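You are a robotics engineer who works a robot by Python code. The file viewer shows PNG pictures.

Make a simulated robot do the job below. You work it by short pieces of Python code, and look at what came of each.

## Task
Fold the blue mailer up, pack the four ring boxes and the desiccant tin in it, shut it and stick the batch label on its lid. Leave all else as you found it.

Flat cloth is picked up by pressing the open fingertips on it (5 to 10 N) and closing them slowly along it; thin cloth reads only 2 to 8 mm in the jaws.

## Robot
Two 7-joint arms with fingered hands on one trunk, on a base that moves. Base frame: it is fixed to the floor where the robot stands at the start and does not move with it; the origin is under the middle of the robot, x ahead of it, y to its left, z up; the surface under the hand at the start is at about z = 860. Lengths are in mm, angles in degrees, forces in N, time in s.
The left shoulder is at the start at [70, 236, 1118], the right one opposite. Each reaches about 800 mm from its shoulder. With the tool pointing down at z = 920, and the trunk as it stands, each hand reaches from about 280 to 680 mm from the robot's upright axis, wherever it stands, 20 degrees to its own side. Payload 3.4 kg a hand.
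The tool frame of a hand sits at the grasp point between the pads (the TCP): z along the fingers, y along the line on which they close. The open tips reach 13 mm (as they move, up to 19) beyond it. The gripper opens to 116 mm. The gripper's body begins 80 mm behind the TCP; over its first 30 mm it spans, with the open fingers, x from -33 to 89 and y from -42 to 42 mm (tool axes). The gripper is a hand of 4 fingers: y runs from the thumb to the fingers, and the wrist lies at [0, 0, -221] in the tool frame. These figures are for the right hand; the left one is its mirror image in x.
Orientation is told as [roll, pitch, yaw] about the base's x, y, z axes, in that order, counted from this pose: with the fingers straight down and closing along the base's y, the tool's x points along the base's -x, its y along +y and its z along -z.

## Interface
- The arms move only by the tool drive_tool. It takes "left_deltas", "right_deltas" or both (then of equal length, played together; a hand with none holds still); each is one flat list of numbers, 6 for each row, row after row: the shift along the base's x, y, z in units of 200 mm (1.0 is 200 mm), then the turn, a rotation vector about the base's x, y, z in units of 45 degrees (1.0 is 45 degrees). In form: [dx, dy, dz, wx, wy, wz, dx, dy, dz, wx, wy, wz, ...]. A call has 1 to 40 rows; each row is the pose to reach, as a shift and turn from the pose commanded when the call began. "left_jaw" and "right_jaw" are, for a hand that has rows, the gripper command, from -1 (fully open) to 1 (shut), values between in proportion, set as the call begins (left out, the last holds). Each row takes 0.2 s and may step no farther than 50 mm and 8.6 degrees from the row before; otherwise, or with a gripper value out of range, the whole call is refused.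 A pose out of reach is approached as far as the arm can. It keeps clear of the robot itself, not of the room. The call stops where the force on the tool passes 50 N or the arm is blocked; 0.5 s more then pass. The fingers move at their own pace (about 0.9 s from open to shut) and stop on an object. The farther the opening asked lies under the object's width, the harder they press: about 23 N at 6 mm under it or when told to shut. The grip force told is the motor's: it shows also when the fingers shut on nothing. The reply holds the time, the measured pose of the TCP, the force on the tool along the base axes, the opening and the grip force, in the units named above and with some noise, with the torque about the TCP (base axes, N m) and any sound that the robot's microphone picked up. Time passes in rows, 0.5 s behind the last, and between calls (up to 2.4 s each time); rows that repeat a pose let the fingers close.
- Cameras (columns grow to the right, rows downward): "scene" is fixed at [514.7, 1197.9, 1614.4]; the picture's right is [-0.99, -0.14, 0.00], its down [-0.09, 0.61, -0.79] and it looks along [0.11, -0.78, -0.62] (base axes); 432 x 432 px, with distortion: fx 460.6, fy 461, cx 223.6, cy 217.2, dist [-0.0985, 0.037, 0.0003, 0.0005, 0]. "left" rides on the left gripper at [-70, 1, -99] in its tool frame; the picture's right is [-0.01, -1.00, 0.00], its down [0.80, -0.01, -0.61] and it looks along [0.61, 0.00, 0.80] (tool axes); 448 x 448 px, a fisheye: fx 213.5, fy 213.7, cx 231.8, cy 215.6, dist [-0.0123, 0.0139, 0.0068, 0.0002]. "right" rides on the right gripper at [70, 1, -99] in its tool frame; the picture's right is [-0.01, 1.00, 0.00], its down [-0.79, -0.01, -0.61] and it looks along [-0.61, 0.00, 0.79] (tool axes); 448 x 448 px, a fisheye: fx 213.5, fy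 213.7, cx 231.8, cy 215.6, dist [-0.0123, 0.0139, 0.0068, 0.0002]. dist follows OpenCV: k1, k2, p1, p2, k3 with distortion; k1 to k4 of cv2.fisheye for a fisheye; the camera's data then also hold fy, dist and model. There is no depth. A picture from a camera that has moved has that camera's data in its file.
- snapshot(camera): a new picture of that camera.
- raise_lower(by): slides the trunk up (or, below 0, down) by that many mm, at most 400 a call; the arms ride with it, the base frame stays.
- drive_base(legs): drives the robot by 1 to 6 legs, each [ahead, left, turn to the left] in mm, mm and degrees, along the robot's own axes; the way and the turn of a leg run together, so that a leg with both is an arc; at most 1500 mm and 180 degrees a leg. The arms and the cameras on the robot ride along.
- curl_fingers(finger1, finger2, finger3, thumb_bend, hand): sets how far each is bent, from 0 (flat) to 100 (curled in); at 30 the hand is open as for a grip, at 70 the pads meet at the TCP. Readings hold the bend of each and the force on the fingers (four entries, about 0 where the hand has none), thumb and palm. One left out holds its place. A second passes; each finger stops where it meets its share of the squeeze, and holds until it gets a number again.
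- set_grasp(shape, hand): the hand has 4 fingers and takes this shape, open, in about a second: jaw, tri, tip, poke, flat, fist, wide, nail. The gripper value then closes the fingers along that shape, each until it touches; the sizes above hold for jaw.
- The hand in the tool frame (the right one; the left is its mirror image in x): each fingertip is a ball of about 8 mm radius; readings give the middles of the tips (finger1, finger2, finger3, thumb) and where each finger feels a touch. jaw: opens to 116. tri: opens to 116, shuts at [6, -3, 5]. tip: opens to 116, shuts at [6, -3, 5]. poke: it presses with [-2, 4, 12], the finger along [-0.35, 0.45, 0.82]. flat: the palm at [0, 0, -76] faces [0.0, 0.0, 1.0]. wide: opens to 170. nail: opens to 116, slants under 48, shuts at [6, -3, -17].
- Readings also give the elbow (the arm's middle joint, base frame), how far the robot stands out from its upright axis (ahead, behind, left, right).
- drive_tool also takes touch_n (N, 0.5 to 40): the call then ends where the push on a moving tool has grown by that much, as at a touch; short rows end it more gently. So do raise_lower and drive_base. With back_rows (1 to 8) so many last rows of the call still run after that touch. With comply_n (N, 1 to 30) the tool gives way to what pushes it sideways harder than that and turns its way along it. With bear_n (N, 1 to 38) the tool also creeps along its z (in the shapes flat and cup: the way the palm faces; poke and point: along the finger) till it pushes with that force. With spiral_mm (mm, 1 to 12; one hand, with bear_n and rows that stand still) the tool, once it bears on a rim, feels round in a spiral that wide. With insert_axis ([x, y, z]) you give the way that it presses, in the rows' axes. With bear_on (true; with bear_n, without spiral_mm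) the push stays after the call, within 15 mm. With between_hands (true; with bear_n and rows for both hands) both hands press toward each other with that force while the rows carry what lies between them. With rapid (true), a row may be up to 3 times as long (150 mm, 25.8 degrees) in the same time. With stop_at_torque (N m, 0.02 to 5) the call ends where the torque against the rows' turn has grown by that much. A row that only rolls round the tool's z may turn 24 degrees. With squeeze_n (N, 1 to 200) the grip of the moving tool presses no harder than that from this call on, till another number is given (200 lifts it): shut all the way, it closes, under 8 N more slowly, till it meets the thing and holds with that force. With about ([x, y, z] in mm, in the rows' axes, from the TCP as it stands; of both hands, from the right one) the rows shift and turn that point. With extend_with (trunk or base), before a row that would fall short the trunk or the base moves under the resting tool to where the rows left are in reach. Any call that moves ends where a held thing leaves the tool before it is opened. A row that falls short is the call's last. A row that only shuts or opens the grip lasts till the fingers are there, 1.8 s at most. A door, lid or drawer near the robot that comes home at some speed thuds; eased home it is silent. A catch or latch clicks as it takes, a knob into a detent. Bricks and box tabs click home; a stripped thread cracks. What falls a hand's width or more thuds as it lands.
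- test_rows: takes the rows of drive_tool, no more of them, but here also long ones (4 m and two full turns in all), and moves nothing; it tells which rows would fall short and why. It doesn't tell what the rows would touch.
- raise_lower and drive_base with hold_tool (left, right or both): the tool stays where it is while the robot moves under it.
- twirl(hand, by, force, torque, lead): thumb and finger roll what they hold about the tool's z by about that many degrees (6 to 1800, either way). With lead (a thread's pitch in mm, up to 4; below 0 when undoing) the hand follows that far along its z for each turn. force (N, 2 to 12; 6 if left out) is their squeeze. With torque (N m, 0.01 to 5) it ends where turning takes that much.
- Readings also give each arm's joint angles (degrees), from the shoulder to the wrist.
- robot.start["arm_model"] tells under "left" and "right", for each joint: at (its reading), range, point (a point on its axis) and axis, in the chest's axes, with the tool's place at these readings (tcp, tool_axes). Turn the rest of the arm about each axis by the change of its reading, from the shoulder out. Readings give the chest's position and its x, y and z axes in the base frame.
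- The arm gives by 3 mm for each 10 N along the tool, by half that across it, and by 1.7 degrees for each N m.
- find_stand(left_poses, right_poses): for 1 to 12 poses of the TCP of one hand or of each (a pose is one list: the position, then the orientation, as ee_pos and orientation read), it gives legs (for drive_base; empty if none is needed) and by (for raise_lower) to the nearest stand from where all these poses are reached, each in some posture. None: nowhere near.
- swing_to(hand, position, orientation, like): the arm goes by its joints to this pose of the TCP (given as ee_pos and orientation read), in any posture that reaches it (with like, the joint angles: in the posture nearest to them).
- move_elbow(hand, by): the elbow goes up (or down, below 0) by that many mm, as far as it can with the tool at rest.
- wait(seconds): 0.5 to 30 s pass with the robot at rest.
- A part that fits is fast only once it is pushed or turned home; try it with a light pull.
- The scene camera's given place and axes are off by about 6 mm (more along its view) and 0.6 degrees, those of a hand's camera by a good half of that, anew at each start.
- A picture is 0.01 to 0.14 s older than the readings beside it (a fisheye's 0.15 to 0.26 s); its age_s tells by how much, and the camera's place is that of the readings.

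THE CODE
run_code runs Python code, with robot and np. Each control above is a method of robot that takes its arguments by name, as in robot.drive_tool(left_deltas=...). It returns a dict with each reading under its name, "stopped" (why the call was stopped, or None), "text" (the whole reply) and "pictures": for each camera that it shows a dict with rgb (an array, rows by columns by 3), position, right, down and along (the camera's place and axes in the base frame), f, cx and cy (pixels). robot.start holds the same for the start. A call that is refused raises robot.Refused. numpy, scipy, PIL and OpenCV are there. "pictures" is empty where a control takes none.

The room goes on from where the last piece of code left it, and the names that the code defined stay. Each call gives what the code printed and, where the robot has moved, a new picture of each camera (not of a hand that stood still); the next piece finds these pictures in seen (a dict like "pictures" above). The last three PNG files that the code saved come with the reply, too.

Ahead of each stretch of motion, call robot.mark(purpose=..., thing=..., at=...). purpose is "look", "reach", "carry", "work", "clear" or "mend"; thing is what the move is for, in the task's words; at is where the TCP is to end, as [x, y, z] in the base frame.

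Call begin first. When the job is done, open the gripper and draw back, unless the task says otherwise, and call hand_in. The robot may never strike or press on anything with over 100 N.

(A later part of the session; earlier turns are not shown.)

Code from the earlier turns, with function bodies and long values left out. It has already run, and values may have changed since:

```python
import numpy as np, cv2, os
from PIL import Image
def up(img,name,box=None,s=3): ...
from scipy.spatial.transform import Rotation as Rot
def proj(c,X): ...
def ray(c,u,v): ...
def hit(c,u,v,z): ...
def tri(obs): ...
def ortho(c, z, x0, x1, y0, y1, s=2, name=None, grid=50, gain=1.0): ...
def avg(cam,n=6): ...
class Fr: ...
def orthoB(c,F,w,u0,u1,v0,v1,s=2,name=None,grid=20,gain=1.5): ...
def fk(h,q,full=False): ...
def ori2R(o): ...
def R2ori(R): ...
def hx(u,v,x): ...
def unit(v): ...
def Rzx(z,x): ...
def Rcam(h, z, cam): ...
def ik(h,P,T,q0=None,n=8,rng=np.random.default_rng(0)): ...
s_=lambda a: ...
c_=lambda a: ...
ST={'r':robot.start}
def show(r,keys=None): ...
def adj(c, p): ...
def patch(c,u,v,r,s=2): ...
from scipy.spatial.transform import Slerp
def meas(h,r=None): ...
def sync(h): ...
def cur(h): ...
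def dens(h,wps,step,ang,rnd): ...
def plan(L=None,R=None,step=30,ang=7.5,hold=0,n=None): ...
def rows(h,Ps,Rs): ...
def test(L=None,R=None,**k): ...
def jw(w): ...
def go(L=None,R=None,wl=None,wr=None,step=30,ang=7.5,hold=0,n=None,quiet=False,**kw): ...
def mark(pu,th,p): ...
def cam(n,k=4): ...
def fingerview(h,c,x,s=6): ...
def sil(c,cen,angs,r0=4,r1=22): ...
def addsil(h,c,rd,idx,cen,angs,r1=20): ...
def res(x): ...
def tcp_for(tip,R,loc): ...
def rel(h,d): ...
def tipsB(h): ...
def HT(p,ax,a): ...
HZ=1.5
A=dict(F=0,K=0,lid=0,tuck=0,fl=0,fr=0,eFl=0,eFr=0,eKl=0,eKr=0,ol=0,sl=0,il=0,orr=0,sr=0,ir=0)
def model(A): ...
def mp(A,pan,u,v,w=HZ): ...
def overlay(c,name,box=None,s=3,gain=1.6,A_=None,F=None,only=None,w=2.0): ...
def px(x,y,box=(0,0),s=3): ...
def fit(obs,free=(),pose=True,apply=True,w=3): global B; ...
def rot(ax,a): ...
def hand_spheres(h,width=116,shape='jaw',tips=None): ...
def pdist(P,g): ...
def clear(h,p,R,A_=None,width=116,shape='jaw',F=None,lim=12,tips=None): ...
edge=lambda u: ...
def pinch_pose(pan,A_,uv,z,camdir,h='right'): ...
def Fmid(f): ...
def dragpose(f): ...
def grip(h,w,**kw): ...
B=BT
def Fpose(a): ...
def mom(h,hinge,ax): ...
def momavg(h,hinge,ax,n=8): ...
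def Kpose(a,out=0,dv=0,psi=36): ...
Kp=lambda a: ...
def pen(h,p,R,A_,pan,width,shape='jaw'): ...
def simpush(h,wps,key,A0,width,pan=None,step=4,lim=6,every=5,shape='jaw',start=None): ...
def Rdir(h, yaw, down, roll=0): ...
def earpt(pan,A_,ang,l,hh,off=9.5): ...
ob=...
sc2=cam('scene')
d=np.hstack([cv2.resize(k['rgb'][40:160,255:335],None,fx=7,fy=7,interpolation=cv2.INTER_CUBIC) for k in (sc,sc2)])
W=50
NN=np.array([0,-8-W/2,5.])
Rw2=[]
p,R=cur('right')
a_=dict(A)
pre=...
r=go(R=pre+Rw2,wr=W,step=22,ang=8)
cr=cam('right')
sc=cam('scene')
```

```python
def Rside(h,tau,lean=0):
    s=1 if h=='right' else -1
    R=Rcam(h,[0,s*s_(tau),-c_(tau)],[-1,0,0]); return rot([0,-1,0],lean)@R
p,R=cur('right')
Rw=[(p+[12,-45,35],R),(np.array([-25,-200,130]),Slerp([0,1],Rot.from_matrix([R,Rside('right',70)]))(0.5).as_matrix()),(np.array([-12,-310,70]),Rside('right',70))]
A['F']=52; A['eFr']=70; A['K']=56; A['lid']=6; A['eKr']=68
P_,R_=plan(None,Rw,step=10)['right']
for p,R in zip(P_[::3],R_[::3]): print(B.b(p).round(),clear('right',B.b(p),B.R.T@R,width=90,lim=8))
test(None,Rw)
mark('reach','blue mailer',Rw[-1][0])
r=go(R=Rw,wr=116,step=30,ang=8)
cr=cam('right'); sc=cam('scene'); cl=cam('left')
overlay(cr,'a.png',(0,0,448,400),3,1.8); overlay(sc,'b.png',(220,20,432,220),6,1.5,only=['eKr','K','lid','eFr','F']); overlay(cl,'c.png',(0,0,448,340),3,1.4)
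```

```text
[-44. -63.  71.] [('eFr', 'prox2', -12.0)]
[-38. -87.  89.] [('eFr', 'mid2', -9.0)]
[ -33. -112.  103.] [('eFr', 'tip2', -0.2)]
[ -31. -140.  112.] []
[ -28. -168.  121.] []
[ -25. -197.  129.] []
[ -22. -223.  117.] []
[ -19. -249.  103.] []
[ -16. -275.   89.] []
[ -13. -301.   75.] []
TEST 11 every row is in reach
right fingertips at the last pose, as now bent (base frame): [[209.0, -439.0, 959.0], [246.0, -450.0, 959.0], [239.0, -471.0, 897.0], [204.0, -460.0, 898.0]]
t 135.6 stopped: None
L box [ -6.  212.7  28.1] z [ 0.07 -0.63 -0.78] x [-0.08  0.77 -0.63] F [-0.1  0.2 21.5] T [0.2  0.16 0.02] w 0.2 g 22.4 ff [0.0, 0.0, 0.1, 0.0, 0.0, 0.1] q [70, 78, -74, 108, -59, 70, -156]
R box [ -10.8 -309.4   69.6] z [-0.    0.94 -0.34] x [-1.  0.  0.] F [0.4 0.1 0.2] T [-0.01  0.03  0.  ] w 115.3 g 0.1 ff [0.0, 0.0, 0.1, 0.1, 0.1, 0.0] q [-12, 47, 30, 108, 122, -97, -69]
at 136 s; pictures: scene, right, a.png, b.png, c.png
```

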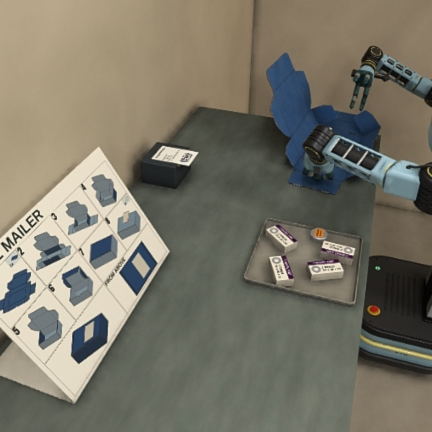

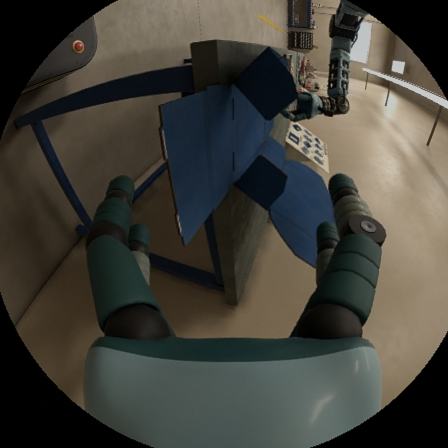

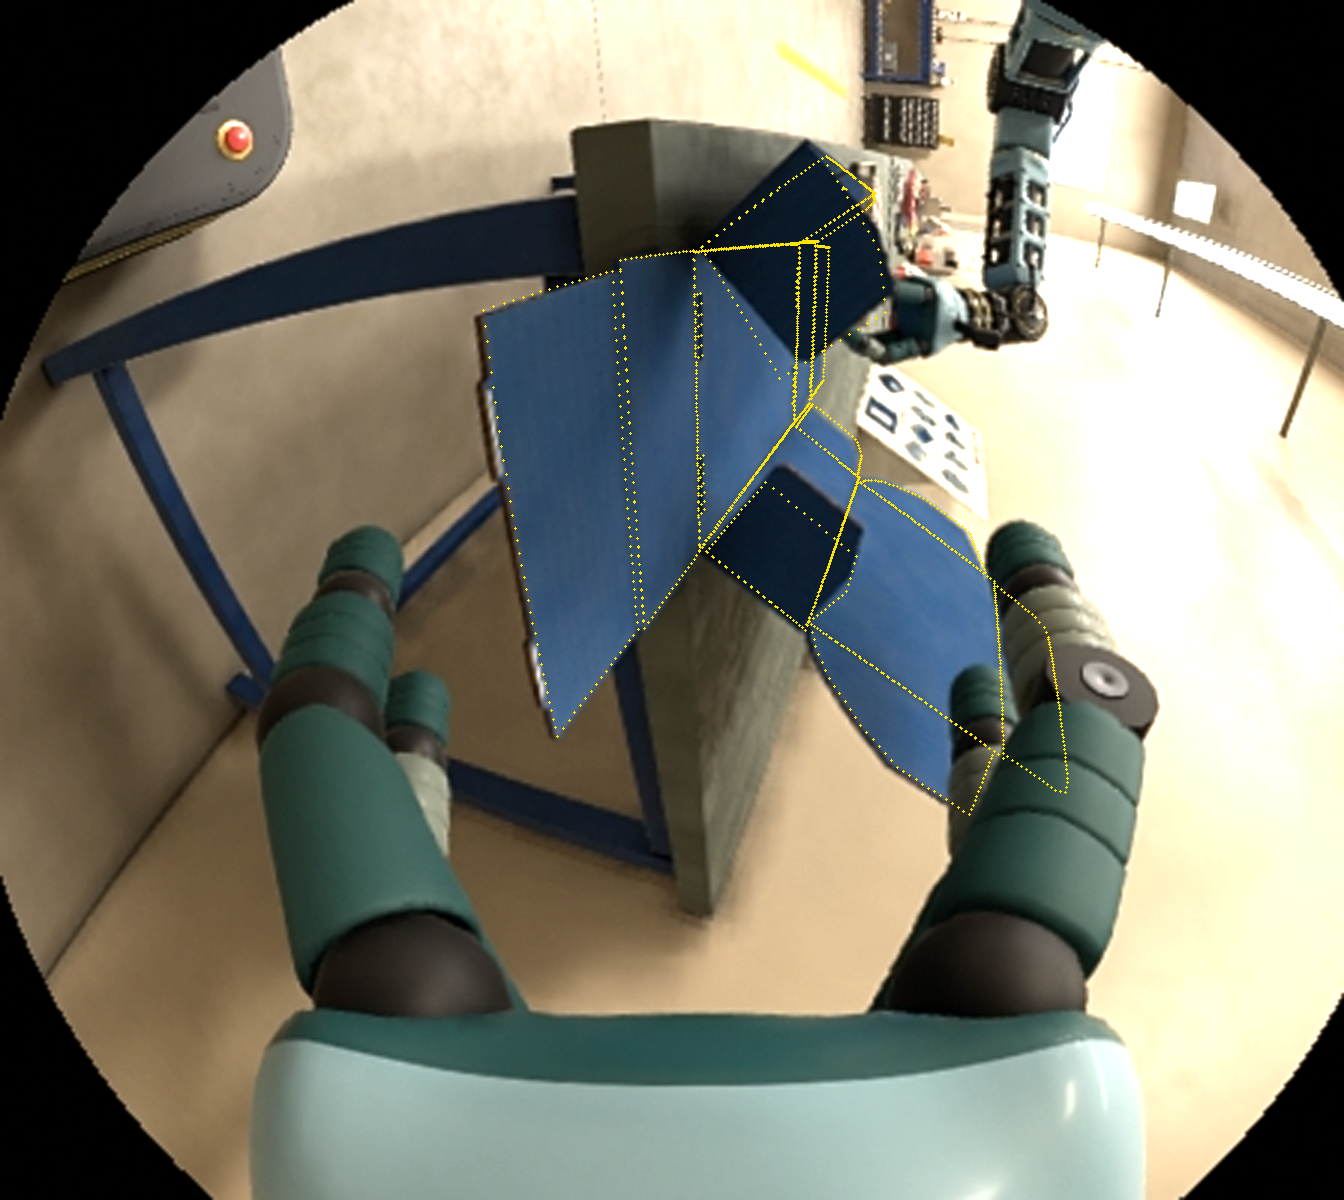

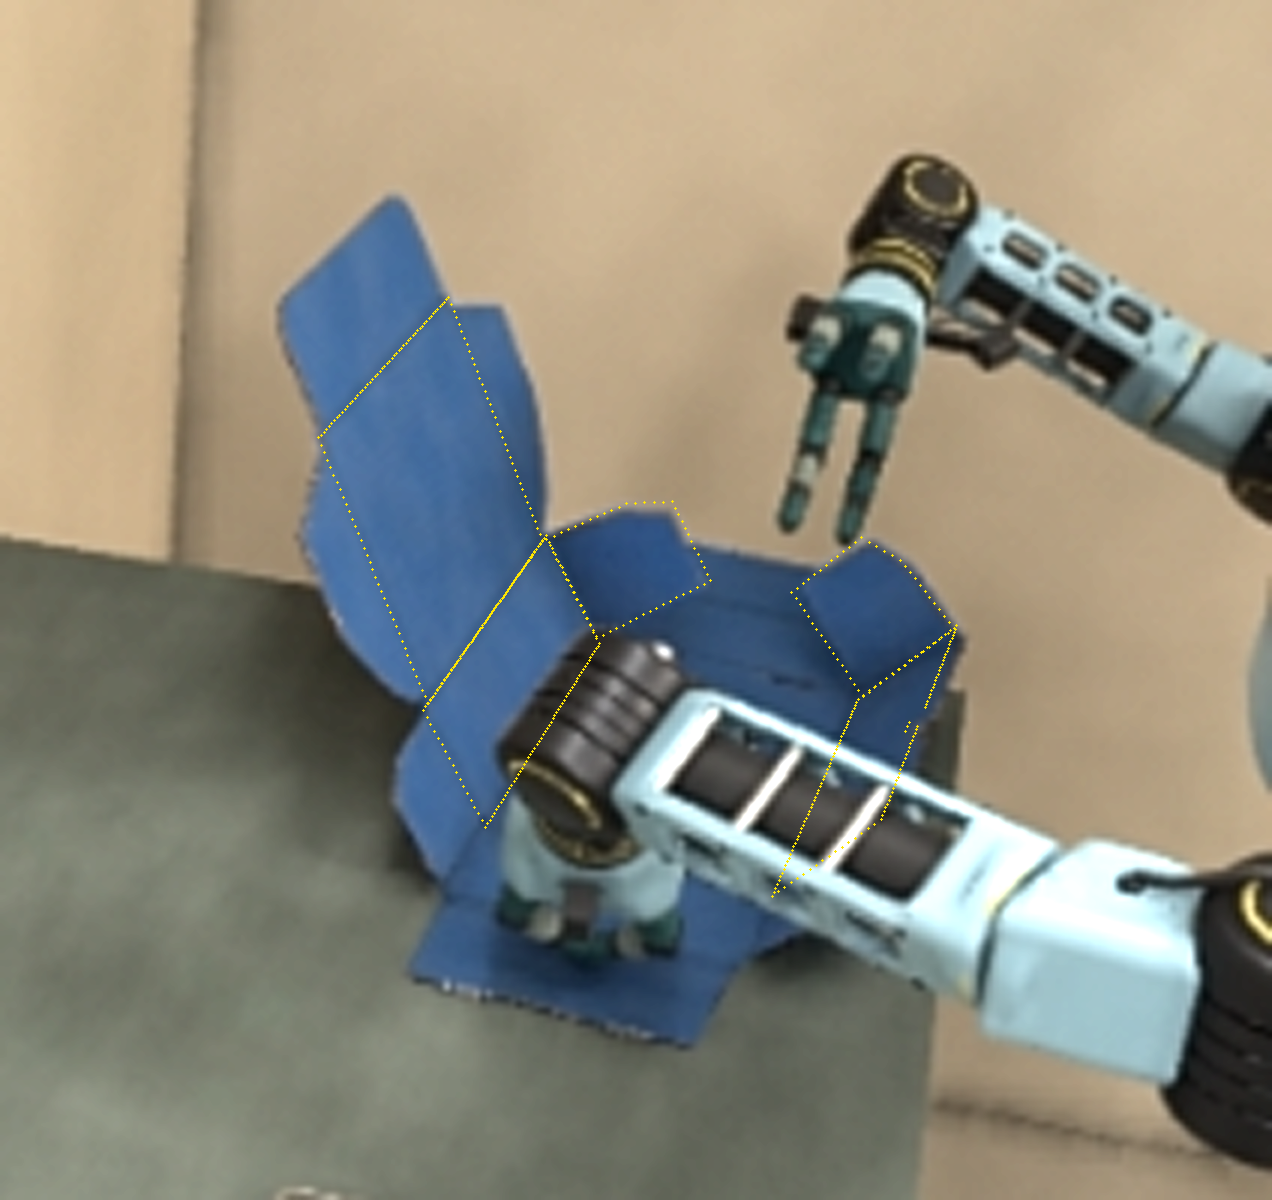

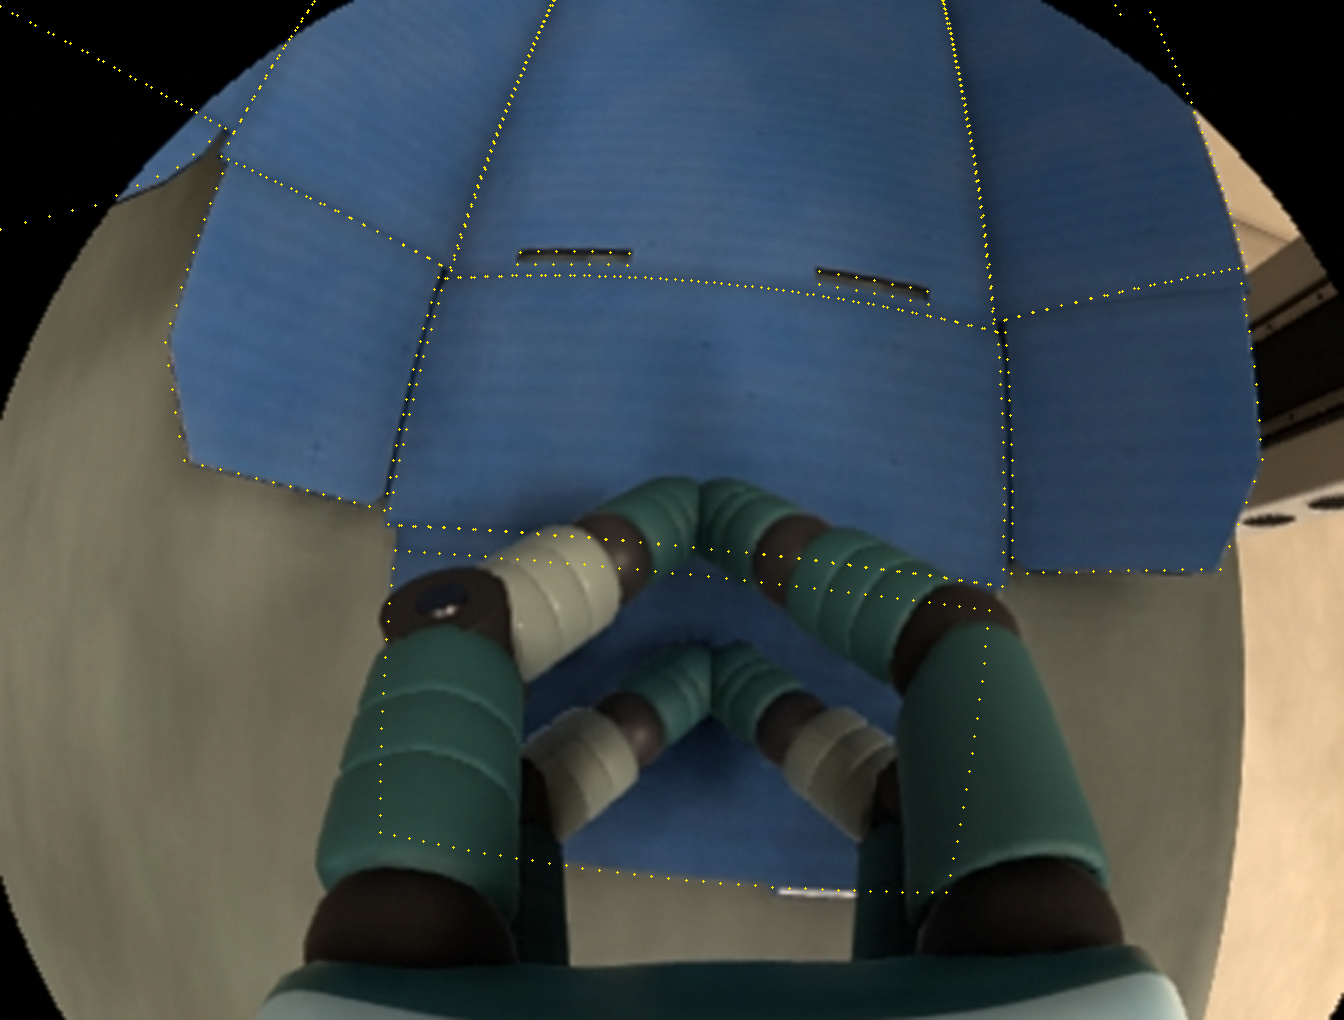

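```python
S6=lambda x,y:px(x,y,(220,20),6)
fit([(cr,'F',(-150.5,-117.5,0),px(808,141)),(cr,'eFr',(-81,-191,0),px(803,362)),(cr,'eFr',(-134,-191,0),px(891,292)),(cr,'eKr',(81,-191,0),px(778,467)),(cr,'eKr',(134,-191,0),px(861,529)),(sc,'eKr',(134,-191,3),S6(670,514)),(sc,'eFr',(-134,-191,3),S6(873,543)),(cl,'F',(-150.5,117.5,3),px(1249,293))],free=['F','eFr','eKr'],pose=False)
def LFpose(a,lean=40,v=45,rr=48):
    a_=dict(A); a_['F']=a
    z=np.array([c_(lean),-s_(lean),0]); return pinch_pose('F',a_,(-77.5-rr,v),z,[0,-1,0],'left')
for a in (48,75,90):
    a_=dict(A); a_['F']=a; p,R=LFpose(a); print(a,p.round(),clear('left',p,R,a_,3),clear('left',p,R,a_,50))
pL,RL_=LFpose(A['F']+8)
p,R=cur('left')
Lw=[(p+[0,0,30],R),(np.array([-50,150,110]),Slerp([0,1],Rot.from_matrix([R,RL_]))(0.6).as_matrix()),(pL-55*RL_[:,2]+[0,0,12],RL_),(pL,RL_)]
P_,R_=plan(Lw,None,step=10)['left']
for p,R in zip(P_[::3],R_[::3]): print(B.b(p).round(),clear('left',B.b(p),B.R.T@R,width=50,lim=8))
test(Lw+[LFpose(75),LFpose(90)])
```

```text
fit [0. 0. 0.] {'F': np.float64(44.8), 'eFr': np.float64(78.0), 'eKr': np.float64(82.0)} res [ 0.2 -1.2 -0.2  1.5  2.1 -0.9  0.3 -0.8  1.7  2.4  0.4 -0.5  0.3 -0.1
  0.  -2.5]
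48 [-112.   48.   40.] [('F', 'tip1', -0.0), ('table', 'prox3', 11.7)] [('table', 'tip3', -2.0)]
75 [-91.  48.  52.] [('F', 'tip1', -0.0)] []
90 [-78.  48.  53.] [('F', 'tip0', -0.0)] []
[ -4. 211.  32.] [('il', 'tip3', 5.1)]
[ -9. 205.  58.] []
[-23. 186.  76.] []
[-38. 167.  94.] []
[-53. 148. 109.] []
[-76. 130. 103.] []
[-99. 112.  98.] []
[-122.   94.   92.] [('F', 'tip3', 4.0)]
[-129.   76.   79.] []
[-117.   59.   57.] []
TEST 15 left hand would fall short: row 6, 7, 8, 9, 10, 11, 12, 13 (row 6: joint 4 at its end (1 is at the shoulder); short by 27.0 mm and 4.0 degrees; another posture of the arm reaches the last pose; with extend_with the robot looks for a place from which the rows are in reach)
left fingertips at the last pose, as now bent (base frame): [[263.0, -116.0, 918.0], [269.0, -86.0, 895.0], [260.0, -83.0, 895.0], [255.0, -112.0, 918.0]]
at 136 s; pictures: scene
```

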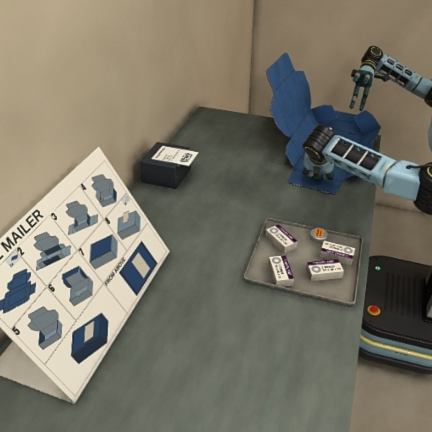

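```python
def LFpose(a,lean=40,v=45,rr=48,piv=27):
    a_=dict(A); a_['F']=a; T=model(a_)[0]['F']
    R=rot([0,1,0],piv)@T[:3,:3]@Rcam('left',[c_(lean),-s_(lean),0],[0,-1,0]); return (T@[-77.5-rr,v,HZ,1])[:3]-5*R[:,2],R
for a in (45,75,90):
    a_=dict(A); a_['F']=a; p,R=LFpose(a); print(a,p.round(),clear('left',p,R,a_,3),clear('left',p,R,a_,64))
pL,RL_=LFpose(A['F'])
p,R=cur('left')
Lw=[(p+[0,0,32],R),(np.array([-45,150,112]),Slerp([0,1],Rot.from_matrix([R,RL_]))(0.6).as_matrix()),(pL-45*RL_[:,2]+[0,0,15],RL_),(pL,RL_)]
P_,R_=plan(Lw,None,step=10)['left']
for p,R in zip(P_[::2],R_[::2]): print(B.b(p).round(),clear('left',B.b(p),B.R.T@R,width=64,lim=8))
test(Lw+[LFpose(75),LFpose(90)])
def sidepose(h,o,s,i,rr,tau,W=116,off=9.5,u=-10,lean=0):
    k='r' if h=='right' else 'l'; sg=-1 if h=='right' else 1
    a=dict(A); a['orr' if k=='r' else 'ol']=o; a['s'+k]=s; a['i'+k]=i
    R=Rside(h,tau,lean); y=R[:,1]*np.sign(R[1,1]*(-sg)+1e-9 if tau<60 else R[2,1])
    return mp(a,'i'+k,u,sg*(200.5+rr),HZ-off)-y*(8+W/2)-5*R[:,2],R,a
st_=[(0,0,0,52,84,22),(5,3,3,52,80,9.5),(15,8,8,52,72,9.5),(30,11,11,52,60,9.5),(45,10,10,52,50,9.5),(60,10,10,52,42,9.5),(75,10,10,52,34,9.5),(88,10,10,52,28,9.5),(90,20,20,52,22,9.5),(90,30,30,52,16,9.5),(90,38,38,52,12,9.5)]
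for o,s,i,rr,tau,off in st_:
    p,R,a=sidepose('right',o,s,i,rr,tau,off=off); a['F']=75; print(o,s,p.round(),clear('right',p,R,a,116))
Rs_=[sidepose('right',o,s,i,rr,tau,off=off)[:2] for o,s,i,rr,tau,off in st_]
Rpre=[(np.array([-10,-308,-40]),Rside('right',82)),(Rs_[0][0]+[0,-42,0],Rs_[0][1])]
P_,R_=plan(None,Rpre+Rs_[:1],step=10)['right']
for p,R in zip(P_[::3],R_[::3]): print(B.b(p).round(),clear('right',B.b(p),B.R.T@R,width=116,lim=12))
test(None,Rpre+Rs_)
```

```text
45 [-113.   48.   39.] [('F', 'tip0', -6.6)] [('table', 'tip3', 3.5)]
75 [-89.  48.  52.] [('F', 'tip2', -6.6)] []
90 [-76.  48.  53.] [('F', 'tip0', -6.6)] [('base', 'tip0', 9.5)]
[ -4. 211.  32.] [('il', 'tip3', 4.9), ('table', 'tip3', 7.9)]
[ -4. 211.  52.] []
[-12. 200.  65.] []
[-20. 187.  77.] []
[-29. 175.  89.] []
[-37. 162. 101.] []
[-46. 149. 112.] []
[-60. 136. 107.] []
[-74. 123. 103.] []
[-88. 110.  98.] []
[-102.   98.   94.] [('F', 'tip3', 7.2)]
[-115.   85.   89.] []
[-122.   73.   80.] []
[-118.   63.   64.] []
[-115.   53.   47.] []
TEST 16 left hand would fall short: row 7, 8, 9, 10, 11 (row 7: joint 4 at its end (1 is at the shoulder); short by 16.0 mm and 1.0 degrees; another posture of the arm reaches the last pose; with extend_with the robot looks for a place from which the rows are in reach)
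left fingertips at the last pose, as now bent (base frame): [[268.0, -117.0, 913.0], [264.0, -84.0, 895.0], [256.0, -82.0, 899.0], [261.0, -113.0, 918.0]]
0 0 [ -10. -264.  -86.] []
5 3 [ -10. -269.  -55.] [('ir', 'tip0', -0.0)]
15 8 [ -10. -272.  -20.] [('ir', 'tip0', -0.0)]
30 11 [ -10. -266.   23.] [('ir', 'tip0', 0.0)]
45 10 [ -10. -253.   55.] [('ir', 'tip0', 0.0)]
60 10 [ -10. -230.   80.] [('ir', 'tip0', 0.0)]
75 10 [ -10. -203.   99.] [('ir', 'tip0', -0.0)]
88 10 [ -10. -176.  107.] [('ir', 'tip0', -0.0)]
90 20 [ -10. -155.  107.] [('ir', 'tip0', 0.0)]
90 30 [ -10. -142.  101.] [('ir', 'tip0', -0.0)]
90 38 [ -10. -134.   93.] [('ir', 'tip0', 0.0)]
[ -12. -310.   60.] []
[ -11. -309.   30.] []
[ -11. -309.    1.] []
[ -10. -308.  -29.] []
[ -10. -307.  -58.] []
[ -10. -304.  -86.] []
[ -10. -274.  -86.] []
TEST 18 every row is in reach
right fingertips at the last pose, as now bent (base frame): [[276.0, -224.0, 961.0], [312.0, -234.0, 962.0], [275.0, -358.0, 934.0], [238.0, -348.0, 934.0]]
at 136 s; pictures: scene
```

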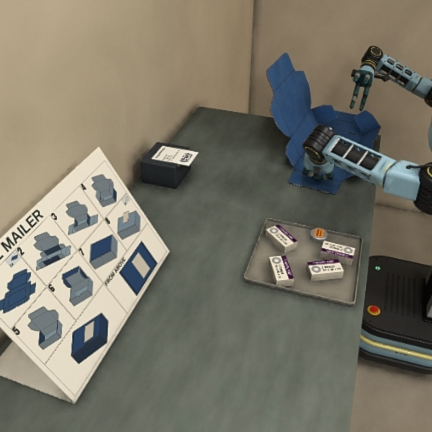

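```python
def LFpose(a,lean=30,v=30,rr=48,piv=28):
    a_=dict(A); a_['F']=a; T=model(a_)[0]['F']
    R=T[:3,:3]@Rcam('left',[c_(lean),-s_(lean),0],[0,-1,0])
    R=max([R@rot([1,0,0],piv),R@rot([1,0,0],-piv)],key=lambda M:-M[0,2]); return (T@[-77.5-rr,v,HZ,1])[:3]-5*R[:,2],R
p,R=cur('left')
for lean,v in ((30,30),(20,30),(20,15)):
    f=lambda a:LFpose(a,lean,v)
    pL,RL_=f(A['F']); print(lean,v,RL_[:,2].round(2),(pL-221*RL_[:,2]).round())
    for a in (45,75,90):
        a_=dict(A); a_['F']=a; q,Rq=f(a); print('  ',a,q.round(),clear('left',q,Rq,a_,3,lim=4),clear('left',q,Rq,a_,64,lim=6))
    Lw=[(p+[0,0,32],R),(np.array([-35,120,112]),Slerp([0,1],Rot.from_matrix([R,RL_]))(0.5).as_matrix()),(pL-42*RL_[:,2]+[8,0,12],RL_),(pL,RL_)]
    test(Lw+[f(75),f(90)])
```

```text
30 30 [ 0.21 -0.44 -0.87] [-159.  130.  232.]
   45 [-112.   32.   40.] [('F', 'tip1', -1.1)] []
   75 [-89.  32.  52.] [('F', 'tip3', -1.1)] []
   90 [-75.  32.  53.] [('F', 'tip1', -1.1)] []
TEST 17 left hand would fall short: row 8, 9, 10, 11 (row 8: joint 4 at its end (1 is at the shoulder); short by 5.0 mm and 1.0 degrees; another posture of the arm reaches the last pose; with extend_with the robot looks for a place from which the rows are in reach)
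left fingertips at the last pose, as now bent (base frame): [[257.0, -133.0, 912.0], [265.0, -99.0, 896.0], [259.0, -95.0, 900.0], [251.0, -127.0, 916.0]]
20 30 [ 0.26 -0.3  -0.92] [-170.   98.  243.]
   45 [-113.   32.   40.] [('F', 'tip1', -1.1)] []
   75 [-89.  32.  52.] [('F', 'tip3', -1.1)] []
   90 [-75.  32.  54.] [('F', 'tip0', -1.1)] []
TEST 17 left hand would fall short: row 8, 9, 10, 11 (row 8: joint 4 at its end (1 is at the shoulder); short by 8.0 mm and 1.0 degrees; another posture of the arm reaches the last pose; with extend_with the robot looks for a place from which the rows are in reach)
left fingertips at the last pose, as now bent (base frame): [[257.0, -134.0, 909.0], [266.0, -98.0, 899.0], [259.0, -94.0, 903.0], [251.0, -129.0, 914.0]]
20 15 [ 0.26 -0.3  -0.92] [-170.   83.  243.]
   45 [-113.   17.   40.] [('F', 'tip1', -1.1)] []
   75 [-89.  17.  52.] [('F', 'tip3', -1.1)] []
   90 [-75.  17.  54.] [('F', 'tip0', -1.1)] []
TEST 17 left hand would fall short: row 9, 10, 11 (row 9: joint 4 at its end (1 is at the shoulder); short by 30.0 mm and 4.0 degrees; another posture of the arm reaches the last pose; with extend_with the robot looks for a place from which the rows are in reach)
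left fingertips at the last pose, as now bent (base frame): [[253.0, -148.0, 909.0], [262.0, -112.0, 899.0], [254.0, -109.0, 903.0], [246.0, -143.0, 914.0]]
at 136 s; pictures: scene
```

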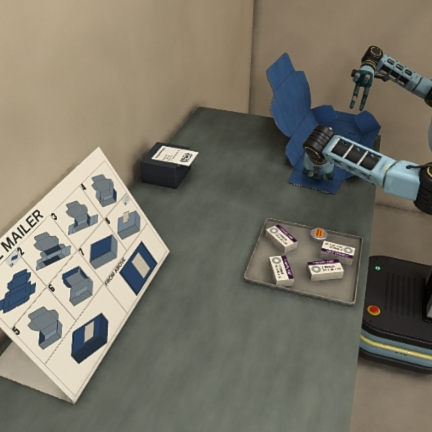

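```python
def base_to(F_t):
    x,y,a=ST['r']['robot x, y, heading']; Fc=Fr(x,y,a); d=Fc.b(F_t.o)[:2]; th=np.radians(F_t.a-a+1e-6)
    V=np.array([[np.sin(th)/th,-(1-np.cos(th))/th],[(1-np.cos(th))/th,np.sin(th)/th]]); l=np.linalg.solve(V,d)
    return [[float(l[0]),float(l[1]),float(np.degrees(th))]]
def drive(F_t,**k):
    r=robot.drive_base(legs=base_to(F_t),**k); ST['r']=r
    for h in ['left','right']: sync(h)
    show(r); print('base',r['robot x, y, heading'],B.b([*r['robot x, y, heading'][:2],860]).round())
print(B.b([-83.5,-108,860]),B.a)
mark('reach','blue mailer',LFpose(45)[0])
r=go(L=[(p+[0,0,50],R)],wl=64,quiet=True)
drive(Fr(*B.w([-455,-30,0])[:2],B.a))
pL,RL_=LFpose(A['F']); p,R=cur('left')
Lw=[(np.array([-55,130,112]),Slerp([0,1],Rot.from_matrix([R,RL_]))(0.5).as_matrix()),(pL-42*RL_[:,2]+[8,0,12],RL_),(pL,RL_)]
P_,R_=plan(Lw,None,step=10)['left']
for q,Rq in zip(P_[::2],R_[::2]): print(B.b(q).round(),clear('left',B.b(q),B.R.T@Rq,width=64,lim=8))
test(Lw+[LFpose(75),LFpose(90)])
Rpre=[(np.array([-40,-312,-20]),Rside('right',80)),(Rs_[0][0]+[0,-42,0],Rs_[0][1])]
test(None,Rpre+Rs_)
cl=cam('left'); overlay(cl,'a.png',(0,0,448,340),3,1.4)
```

```text
[-406.31170406  -60.93115223    0.        ] -16.6840546906774
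  off left 4.1 0.5
t 138.4 stopped: None
L box [-25.4 196.3  69. ] z [-0.   -0.64 -0.77] x [ 0.    0.77 -0.64] F [-0.3  0.1  0. ] T [-0.02  0.01  0.01] w 63.9 g 0.1 ff [0.0, 0.1, 0.1, 0.0, 0.0, 0.0] q [74, 78, -70, 109, -57, 75, -152]
R box [ -89.4 -320.3   68.9] z [ 0.1   0.94 -0.34] x [-0.99  0.11  0.  ] F [0.  0.5 0.8] T [-0.04  0.02  0.04] w 115.3 g 0.1 ff [0.1, 0.0, 0.0, 0.1, 0.1, 0.1] q [-13, 46, 30, 108, 122, -97, -69]
base [-120.9, -63.7, -16.8] [-455.  -29.    0.]
[-29. 189.  74.] []
[-36. 173.  84.] []
[-43. 157.  94.] []
[-50. 142. 104.] []
[-58. 126. 111.] []
[-69. 111. 106.] []
[-81.  95. 102.] []
[-92.  80.  97.] []
[-103.   64.   92.] [('F', 'tip3', 7.0)]
[-113.   50.   86.] [('F', 'tip3', 7.1)]
[-113.   43.   67.] [('F', 'tip3', 6.6)]
[-113.   36.   49.] []
TEST 14 every row is in reach
left fingertips at the last pose, as now bent (base frame): [[283.0, -151.0, 902.0], [293.0, -119.0, 883.0], [231.0, -81.0, 915.0], [222.0, -112.0, 934.0]]
TEST 18 every row is in reach
right fingertips at the last pose, as now bent (base frame): [[274.0, -224.0, 962.0], [311.0, -234.0, 963.0], [274.0, -358.0, 935.0], [237.0, -348.0, 935.0]]
at 138 s; pictures: scene, right, left, a.png
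```

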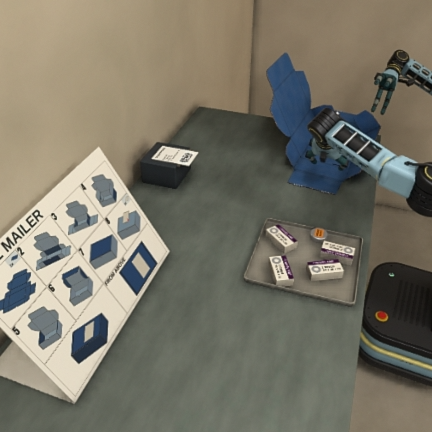

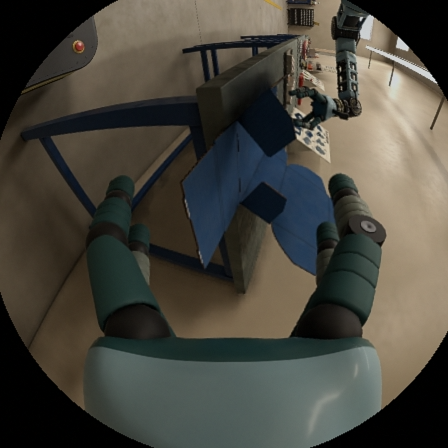

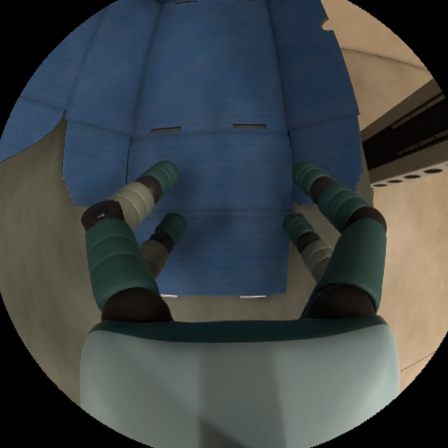

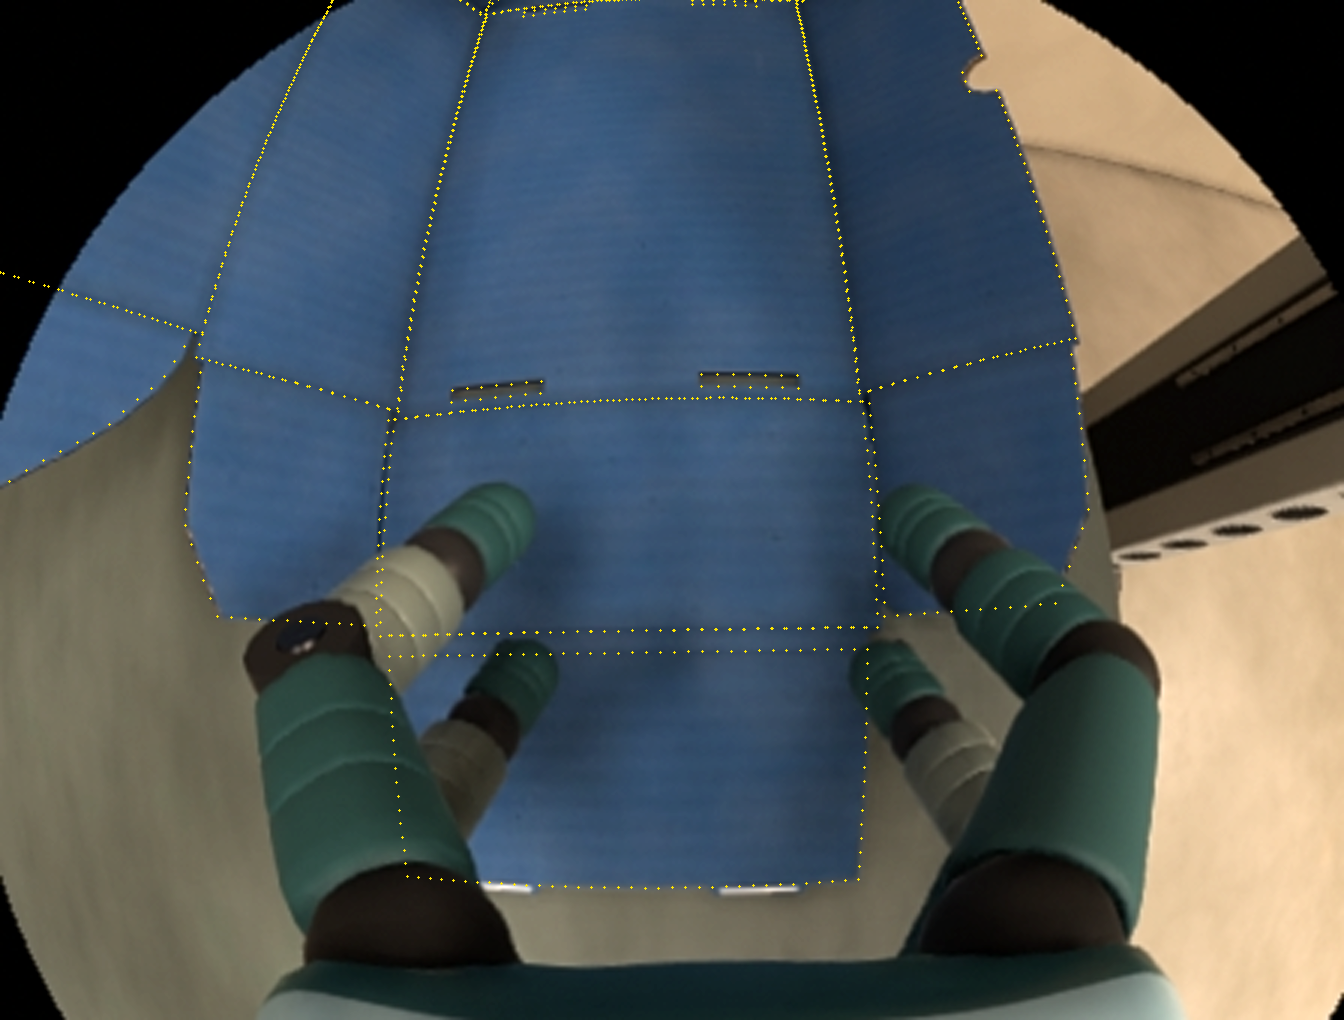

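```python
mark('reach','blue mailer',pL)
r=go(L=Lw,R=Rpre+Rs_[:1],step=25,ang=7,quiet=True)
r=grip('left',0); show(r)
mark('work','blue mailer',LFpose(76)[0])
r=go(L=[LFpose(a) for a in range(50,77,5)]+[LFpose(76)],ang=6,quiet=True)
A['F']=76
ax=(B.R@[c_(80),0,-s_(80)]).round(3).tolist()
r=go(L=[(rel('left',[0,0,0]),None)],n=1,hold=2,bear_n=15,bear_on=True,insert_axis=ax)
cl=cam('left'); cr=cam('right'); overlay(cl,'a.png',(0,0,448,340),3,1.6); overlay(cam('scene'),'b.png',(220,20,432,220),6,1.5)
```

```text
t 144.6 stopped: None
L box [-114.3   32.7   38.3] z [ 0.21 -0.45 -0.87] x [ 0.35  0.86 -0.36] F [ 0.8 -0.2  2.3] T [-0.14 -0.14  0.12] w 0.7 g 23.4 ff [24.0, 17.2, 19.0, 0.0, 19.8, 0.0] q [79, 60, -78, 144, -102, 68, -113]
R box [ -11.3 -263.5  -85.8] z [ 0.    0.99 -0.1 ] x [-1.  0.  0.] F [-0.1 -0.6  1. ] T [-0.01 -0.    0.02] w 115.3 g 0.2 ff [0.0, 0.0, 0.0, 0.1, 0.0, 0.0] q [14, 32, -2, 64, 114, -100, -100]
  >> left_touch: [[-18.4, 2.9, 6.0], [19.8, 1.8, 5.8], [18.5, -2.4, 1.6], [-19.5, -2.8, 1.3]]
  off left 4.8 0.2
t 147.3 stopped: None
L box [-88.2  33.1  51.6] z [-0.27 -0.44 -0.85] x [ 0.12  0.86 -0.49] F [-1.5  0.7 14.7] T [-0.08 -0.    0.09] w 1.1 g 22.9 ff [24.7, 20.8, 22.2, 0.1, 23.0, 0.0] q [78, 48, -74, 114, -69, 82, -126]
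R box [ -12.1 -263.4  -85.6] z [-0.    0.99 -0.1 ] x [-1. -0. -0.] F [-0.4 -0.   0. ] T [ 0.01  0.02 -0.01] w 115.3 g 0.1 ff [0.0, 0.1, 0.0, 0.0, 0.0, 0.1] q [14, 32, -2, 64, 114, -100, -100]
  >> left_touch: [[-18.9, 1.4, 5.4], [18.8, 1.7, 4.8], [18.1, -3.0, 3.4], [-20.1, -3.5, 2.2]]
at 147 s; pictures: scene, right, left, a.png, b.png
```

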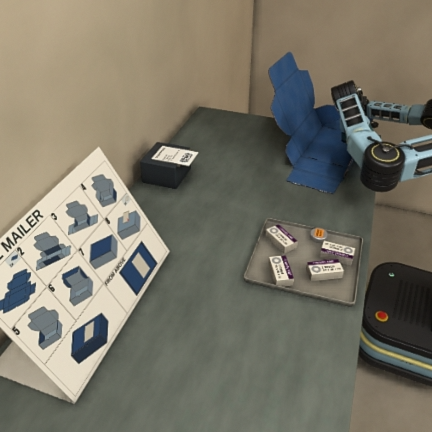

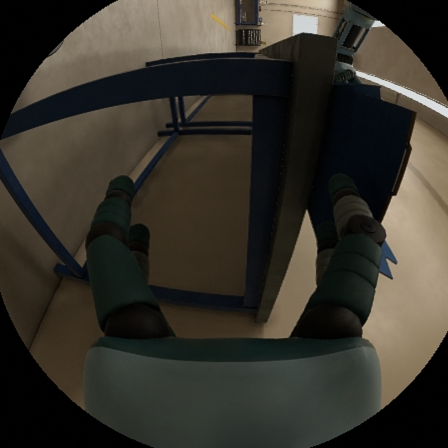

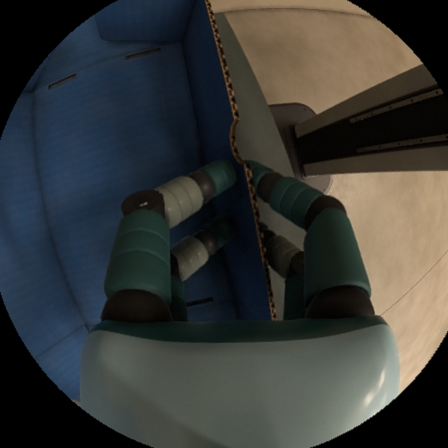

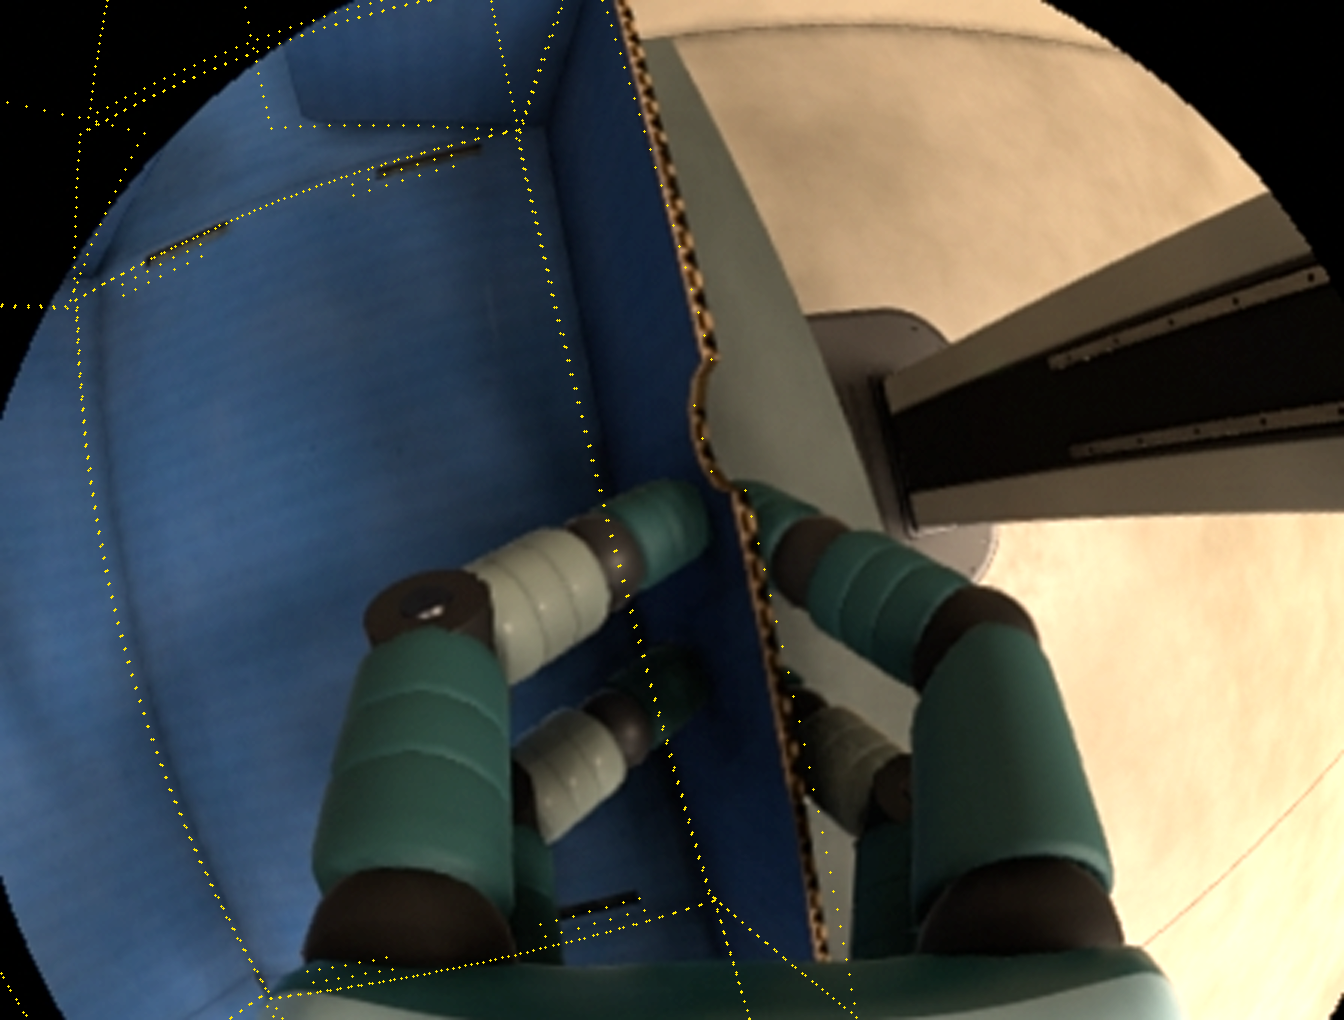

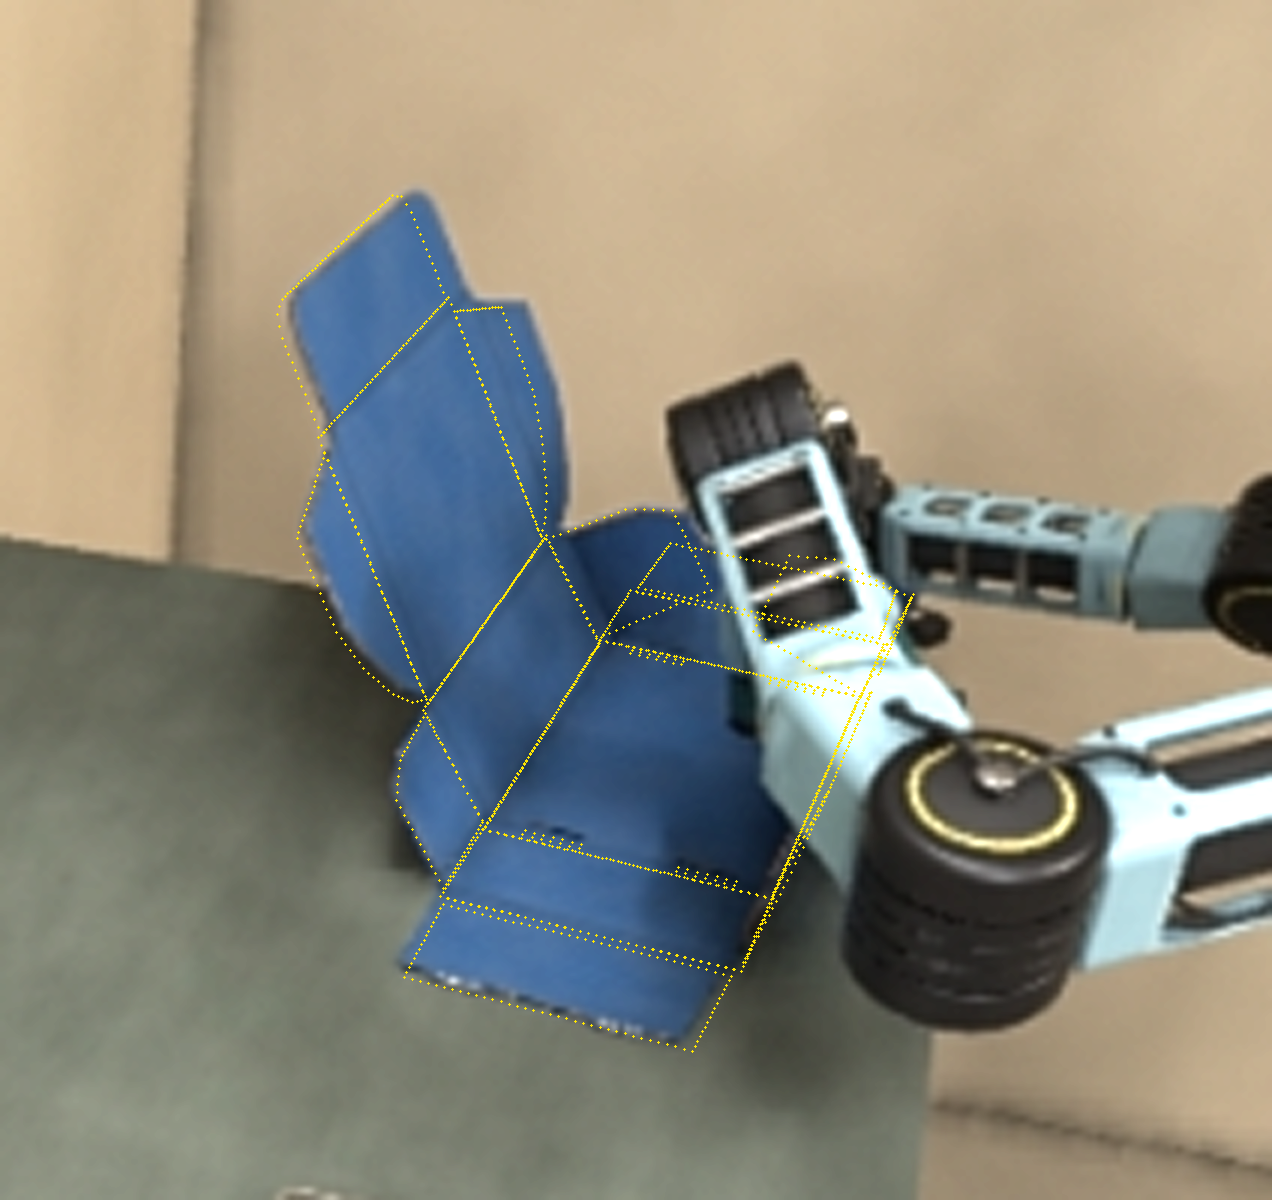

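```python
fit([(cl,'base',(57,-114.2),px(146,265)),(cl,'base',(26,-114.2),px(229,226)),(cl,'base',(-26,-114.2),px(378,175)),(cl,'base',(-57,-114.2),px(480,147)),(cl,'base',(-57,114.2),px(638,898)),(cl,'F',(-141,0,1.5),px(695,415)),(cl,'F',(-150.5,-11,1.5),px(712,358)),(cl,'F',(-150.5,11,1.5),px(735,490))],free=['F'])
Rs_=[sidepose('right',o,s,i,rr,tau,off=off)[:2] for o,s,i,rr,tau,off in st_]
mark('work','blue mailer',Rs_[6][0])
r=go(R=Rs_[1:7],step=16,ang=6)
A.update(orr=75,sr=10,ir=10,eKr=86,eFr=86)
cl=cam('left'); cr=cam('right'); overlay(cl,'a.png',(0,0,448,340),3,2); overlay(cam('scene'),'b.png',(220,20,432,220),6,1.5); overlay(cr,'c.png',(0,0,448,400),3,1.8,only=['orr','sr','ir','eKr','eFr','F','K'])
```

```text
fit [-4.3 -4.1 -2.3] {'F': np.float64(80.8)} res [-1.3 -1.2 -2.  -0.1  0.3 -0.9  0.2  0.3  0.5  1.   1.7  6.6 -1.9 -0.7
  0.2 -0.2]
t 150.8 stopped: None
L box [-84.8  33.7  51.6] z [-0.25 -0.46 -0.85] x [ 0.09  0.87 -0.49] F [-2.7  1.8 14.7] T [-0.14 -0.    0.07] w 1.1 g 23.6 ff [25.2, 20.6, 23.3, 0.1, 23.0, 0.0] q [78, 48, -74, 114, -69, 82, -126]
R box [ -11.3 -204.2   98.4] z [ 0.    0.56 -0.83] x [-1.  0.  0.] F [-0.1 -0.  -1.1] T [-0.01 -0.01  0.05] w 115.2 g 0.0 ff [0.6, 0.3, 0.1, 0.1, 0.0, 0.0] q [43, 50, -21, 114, 96, -101, -38]
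  >> left_touch: [[-19.3, 2.7, 4.5], [18.7, 2.3, 4.9], [20.1, -2.7, 2.8], [-19.6, -2.6, 1.9]]
  >> right_touch: [[21.7, 73.5, 10.0], -, -, -]
at 151 s; pictures: scene, right, a.png, b.png, c.png
```

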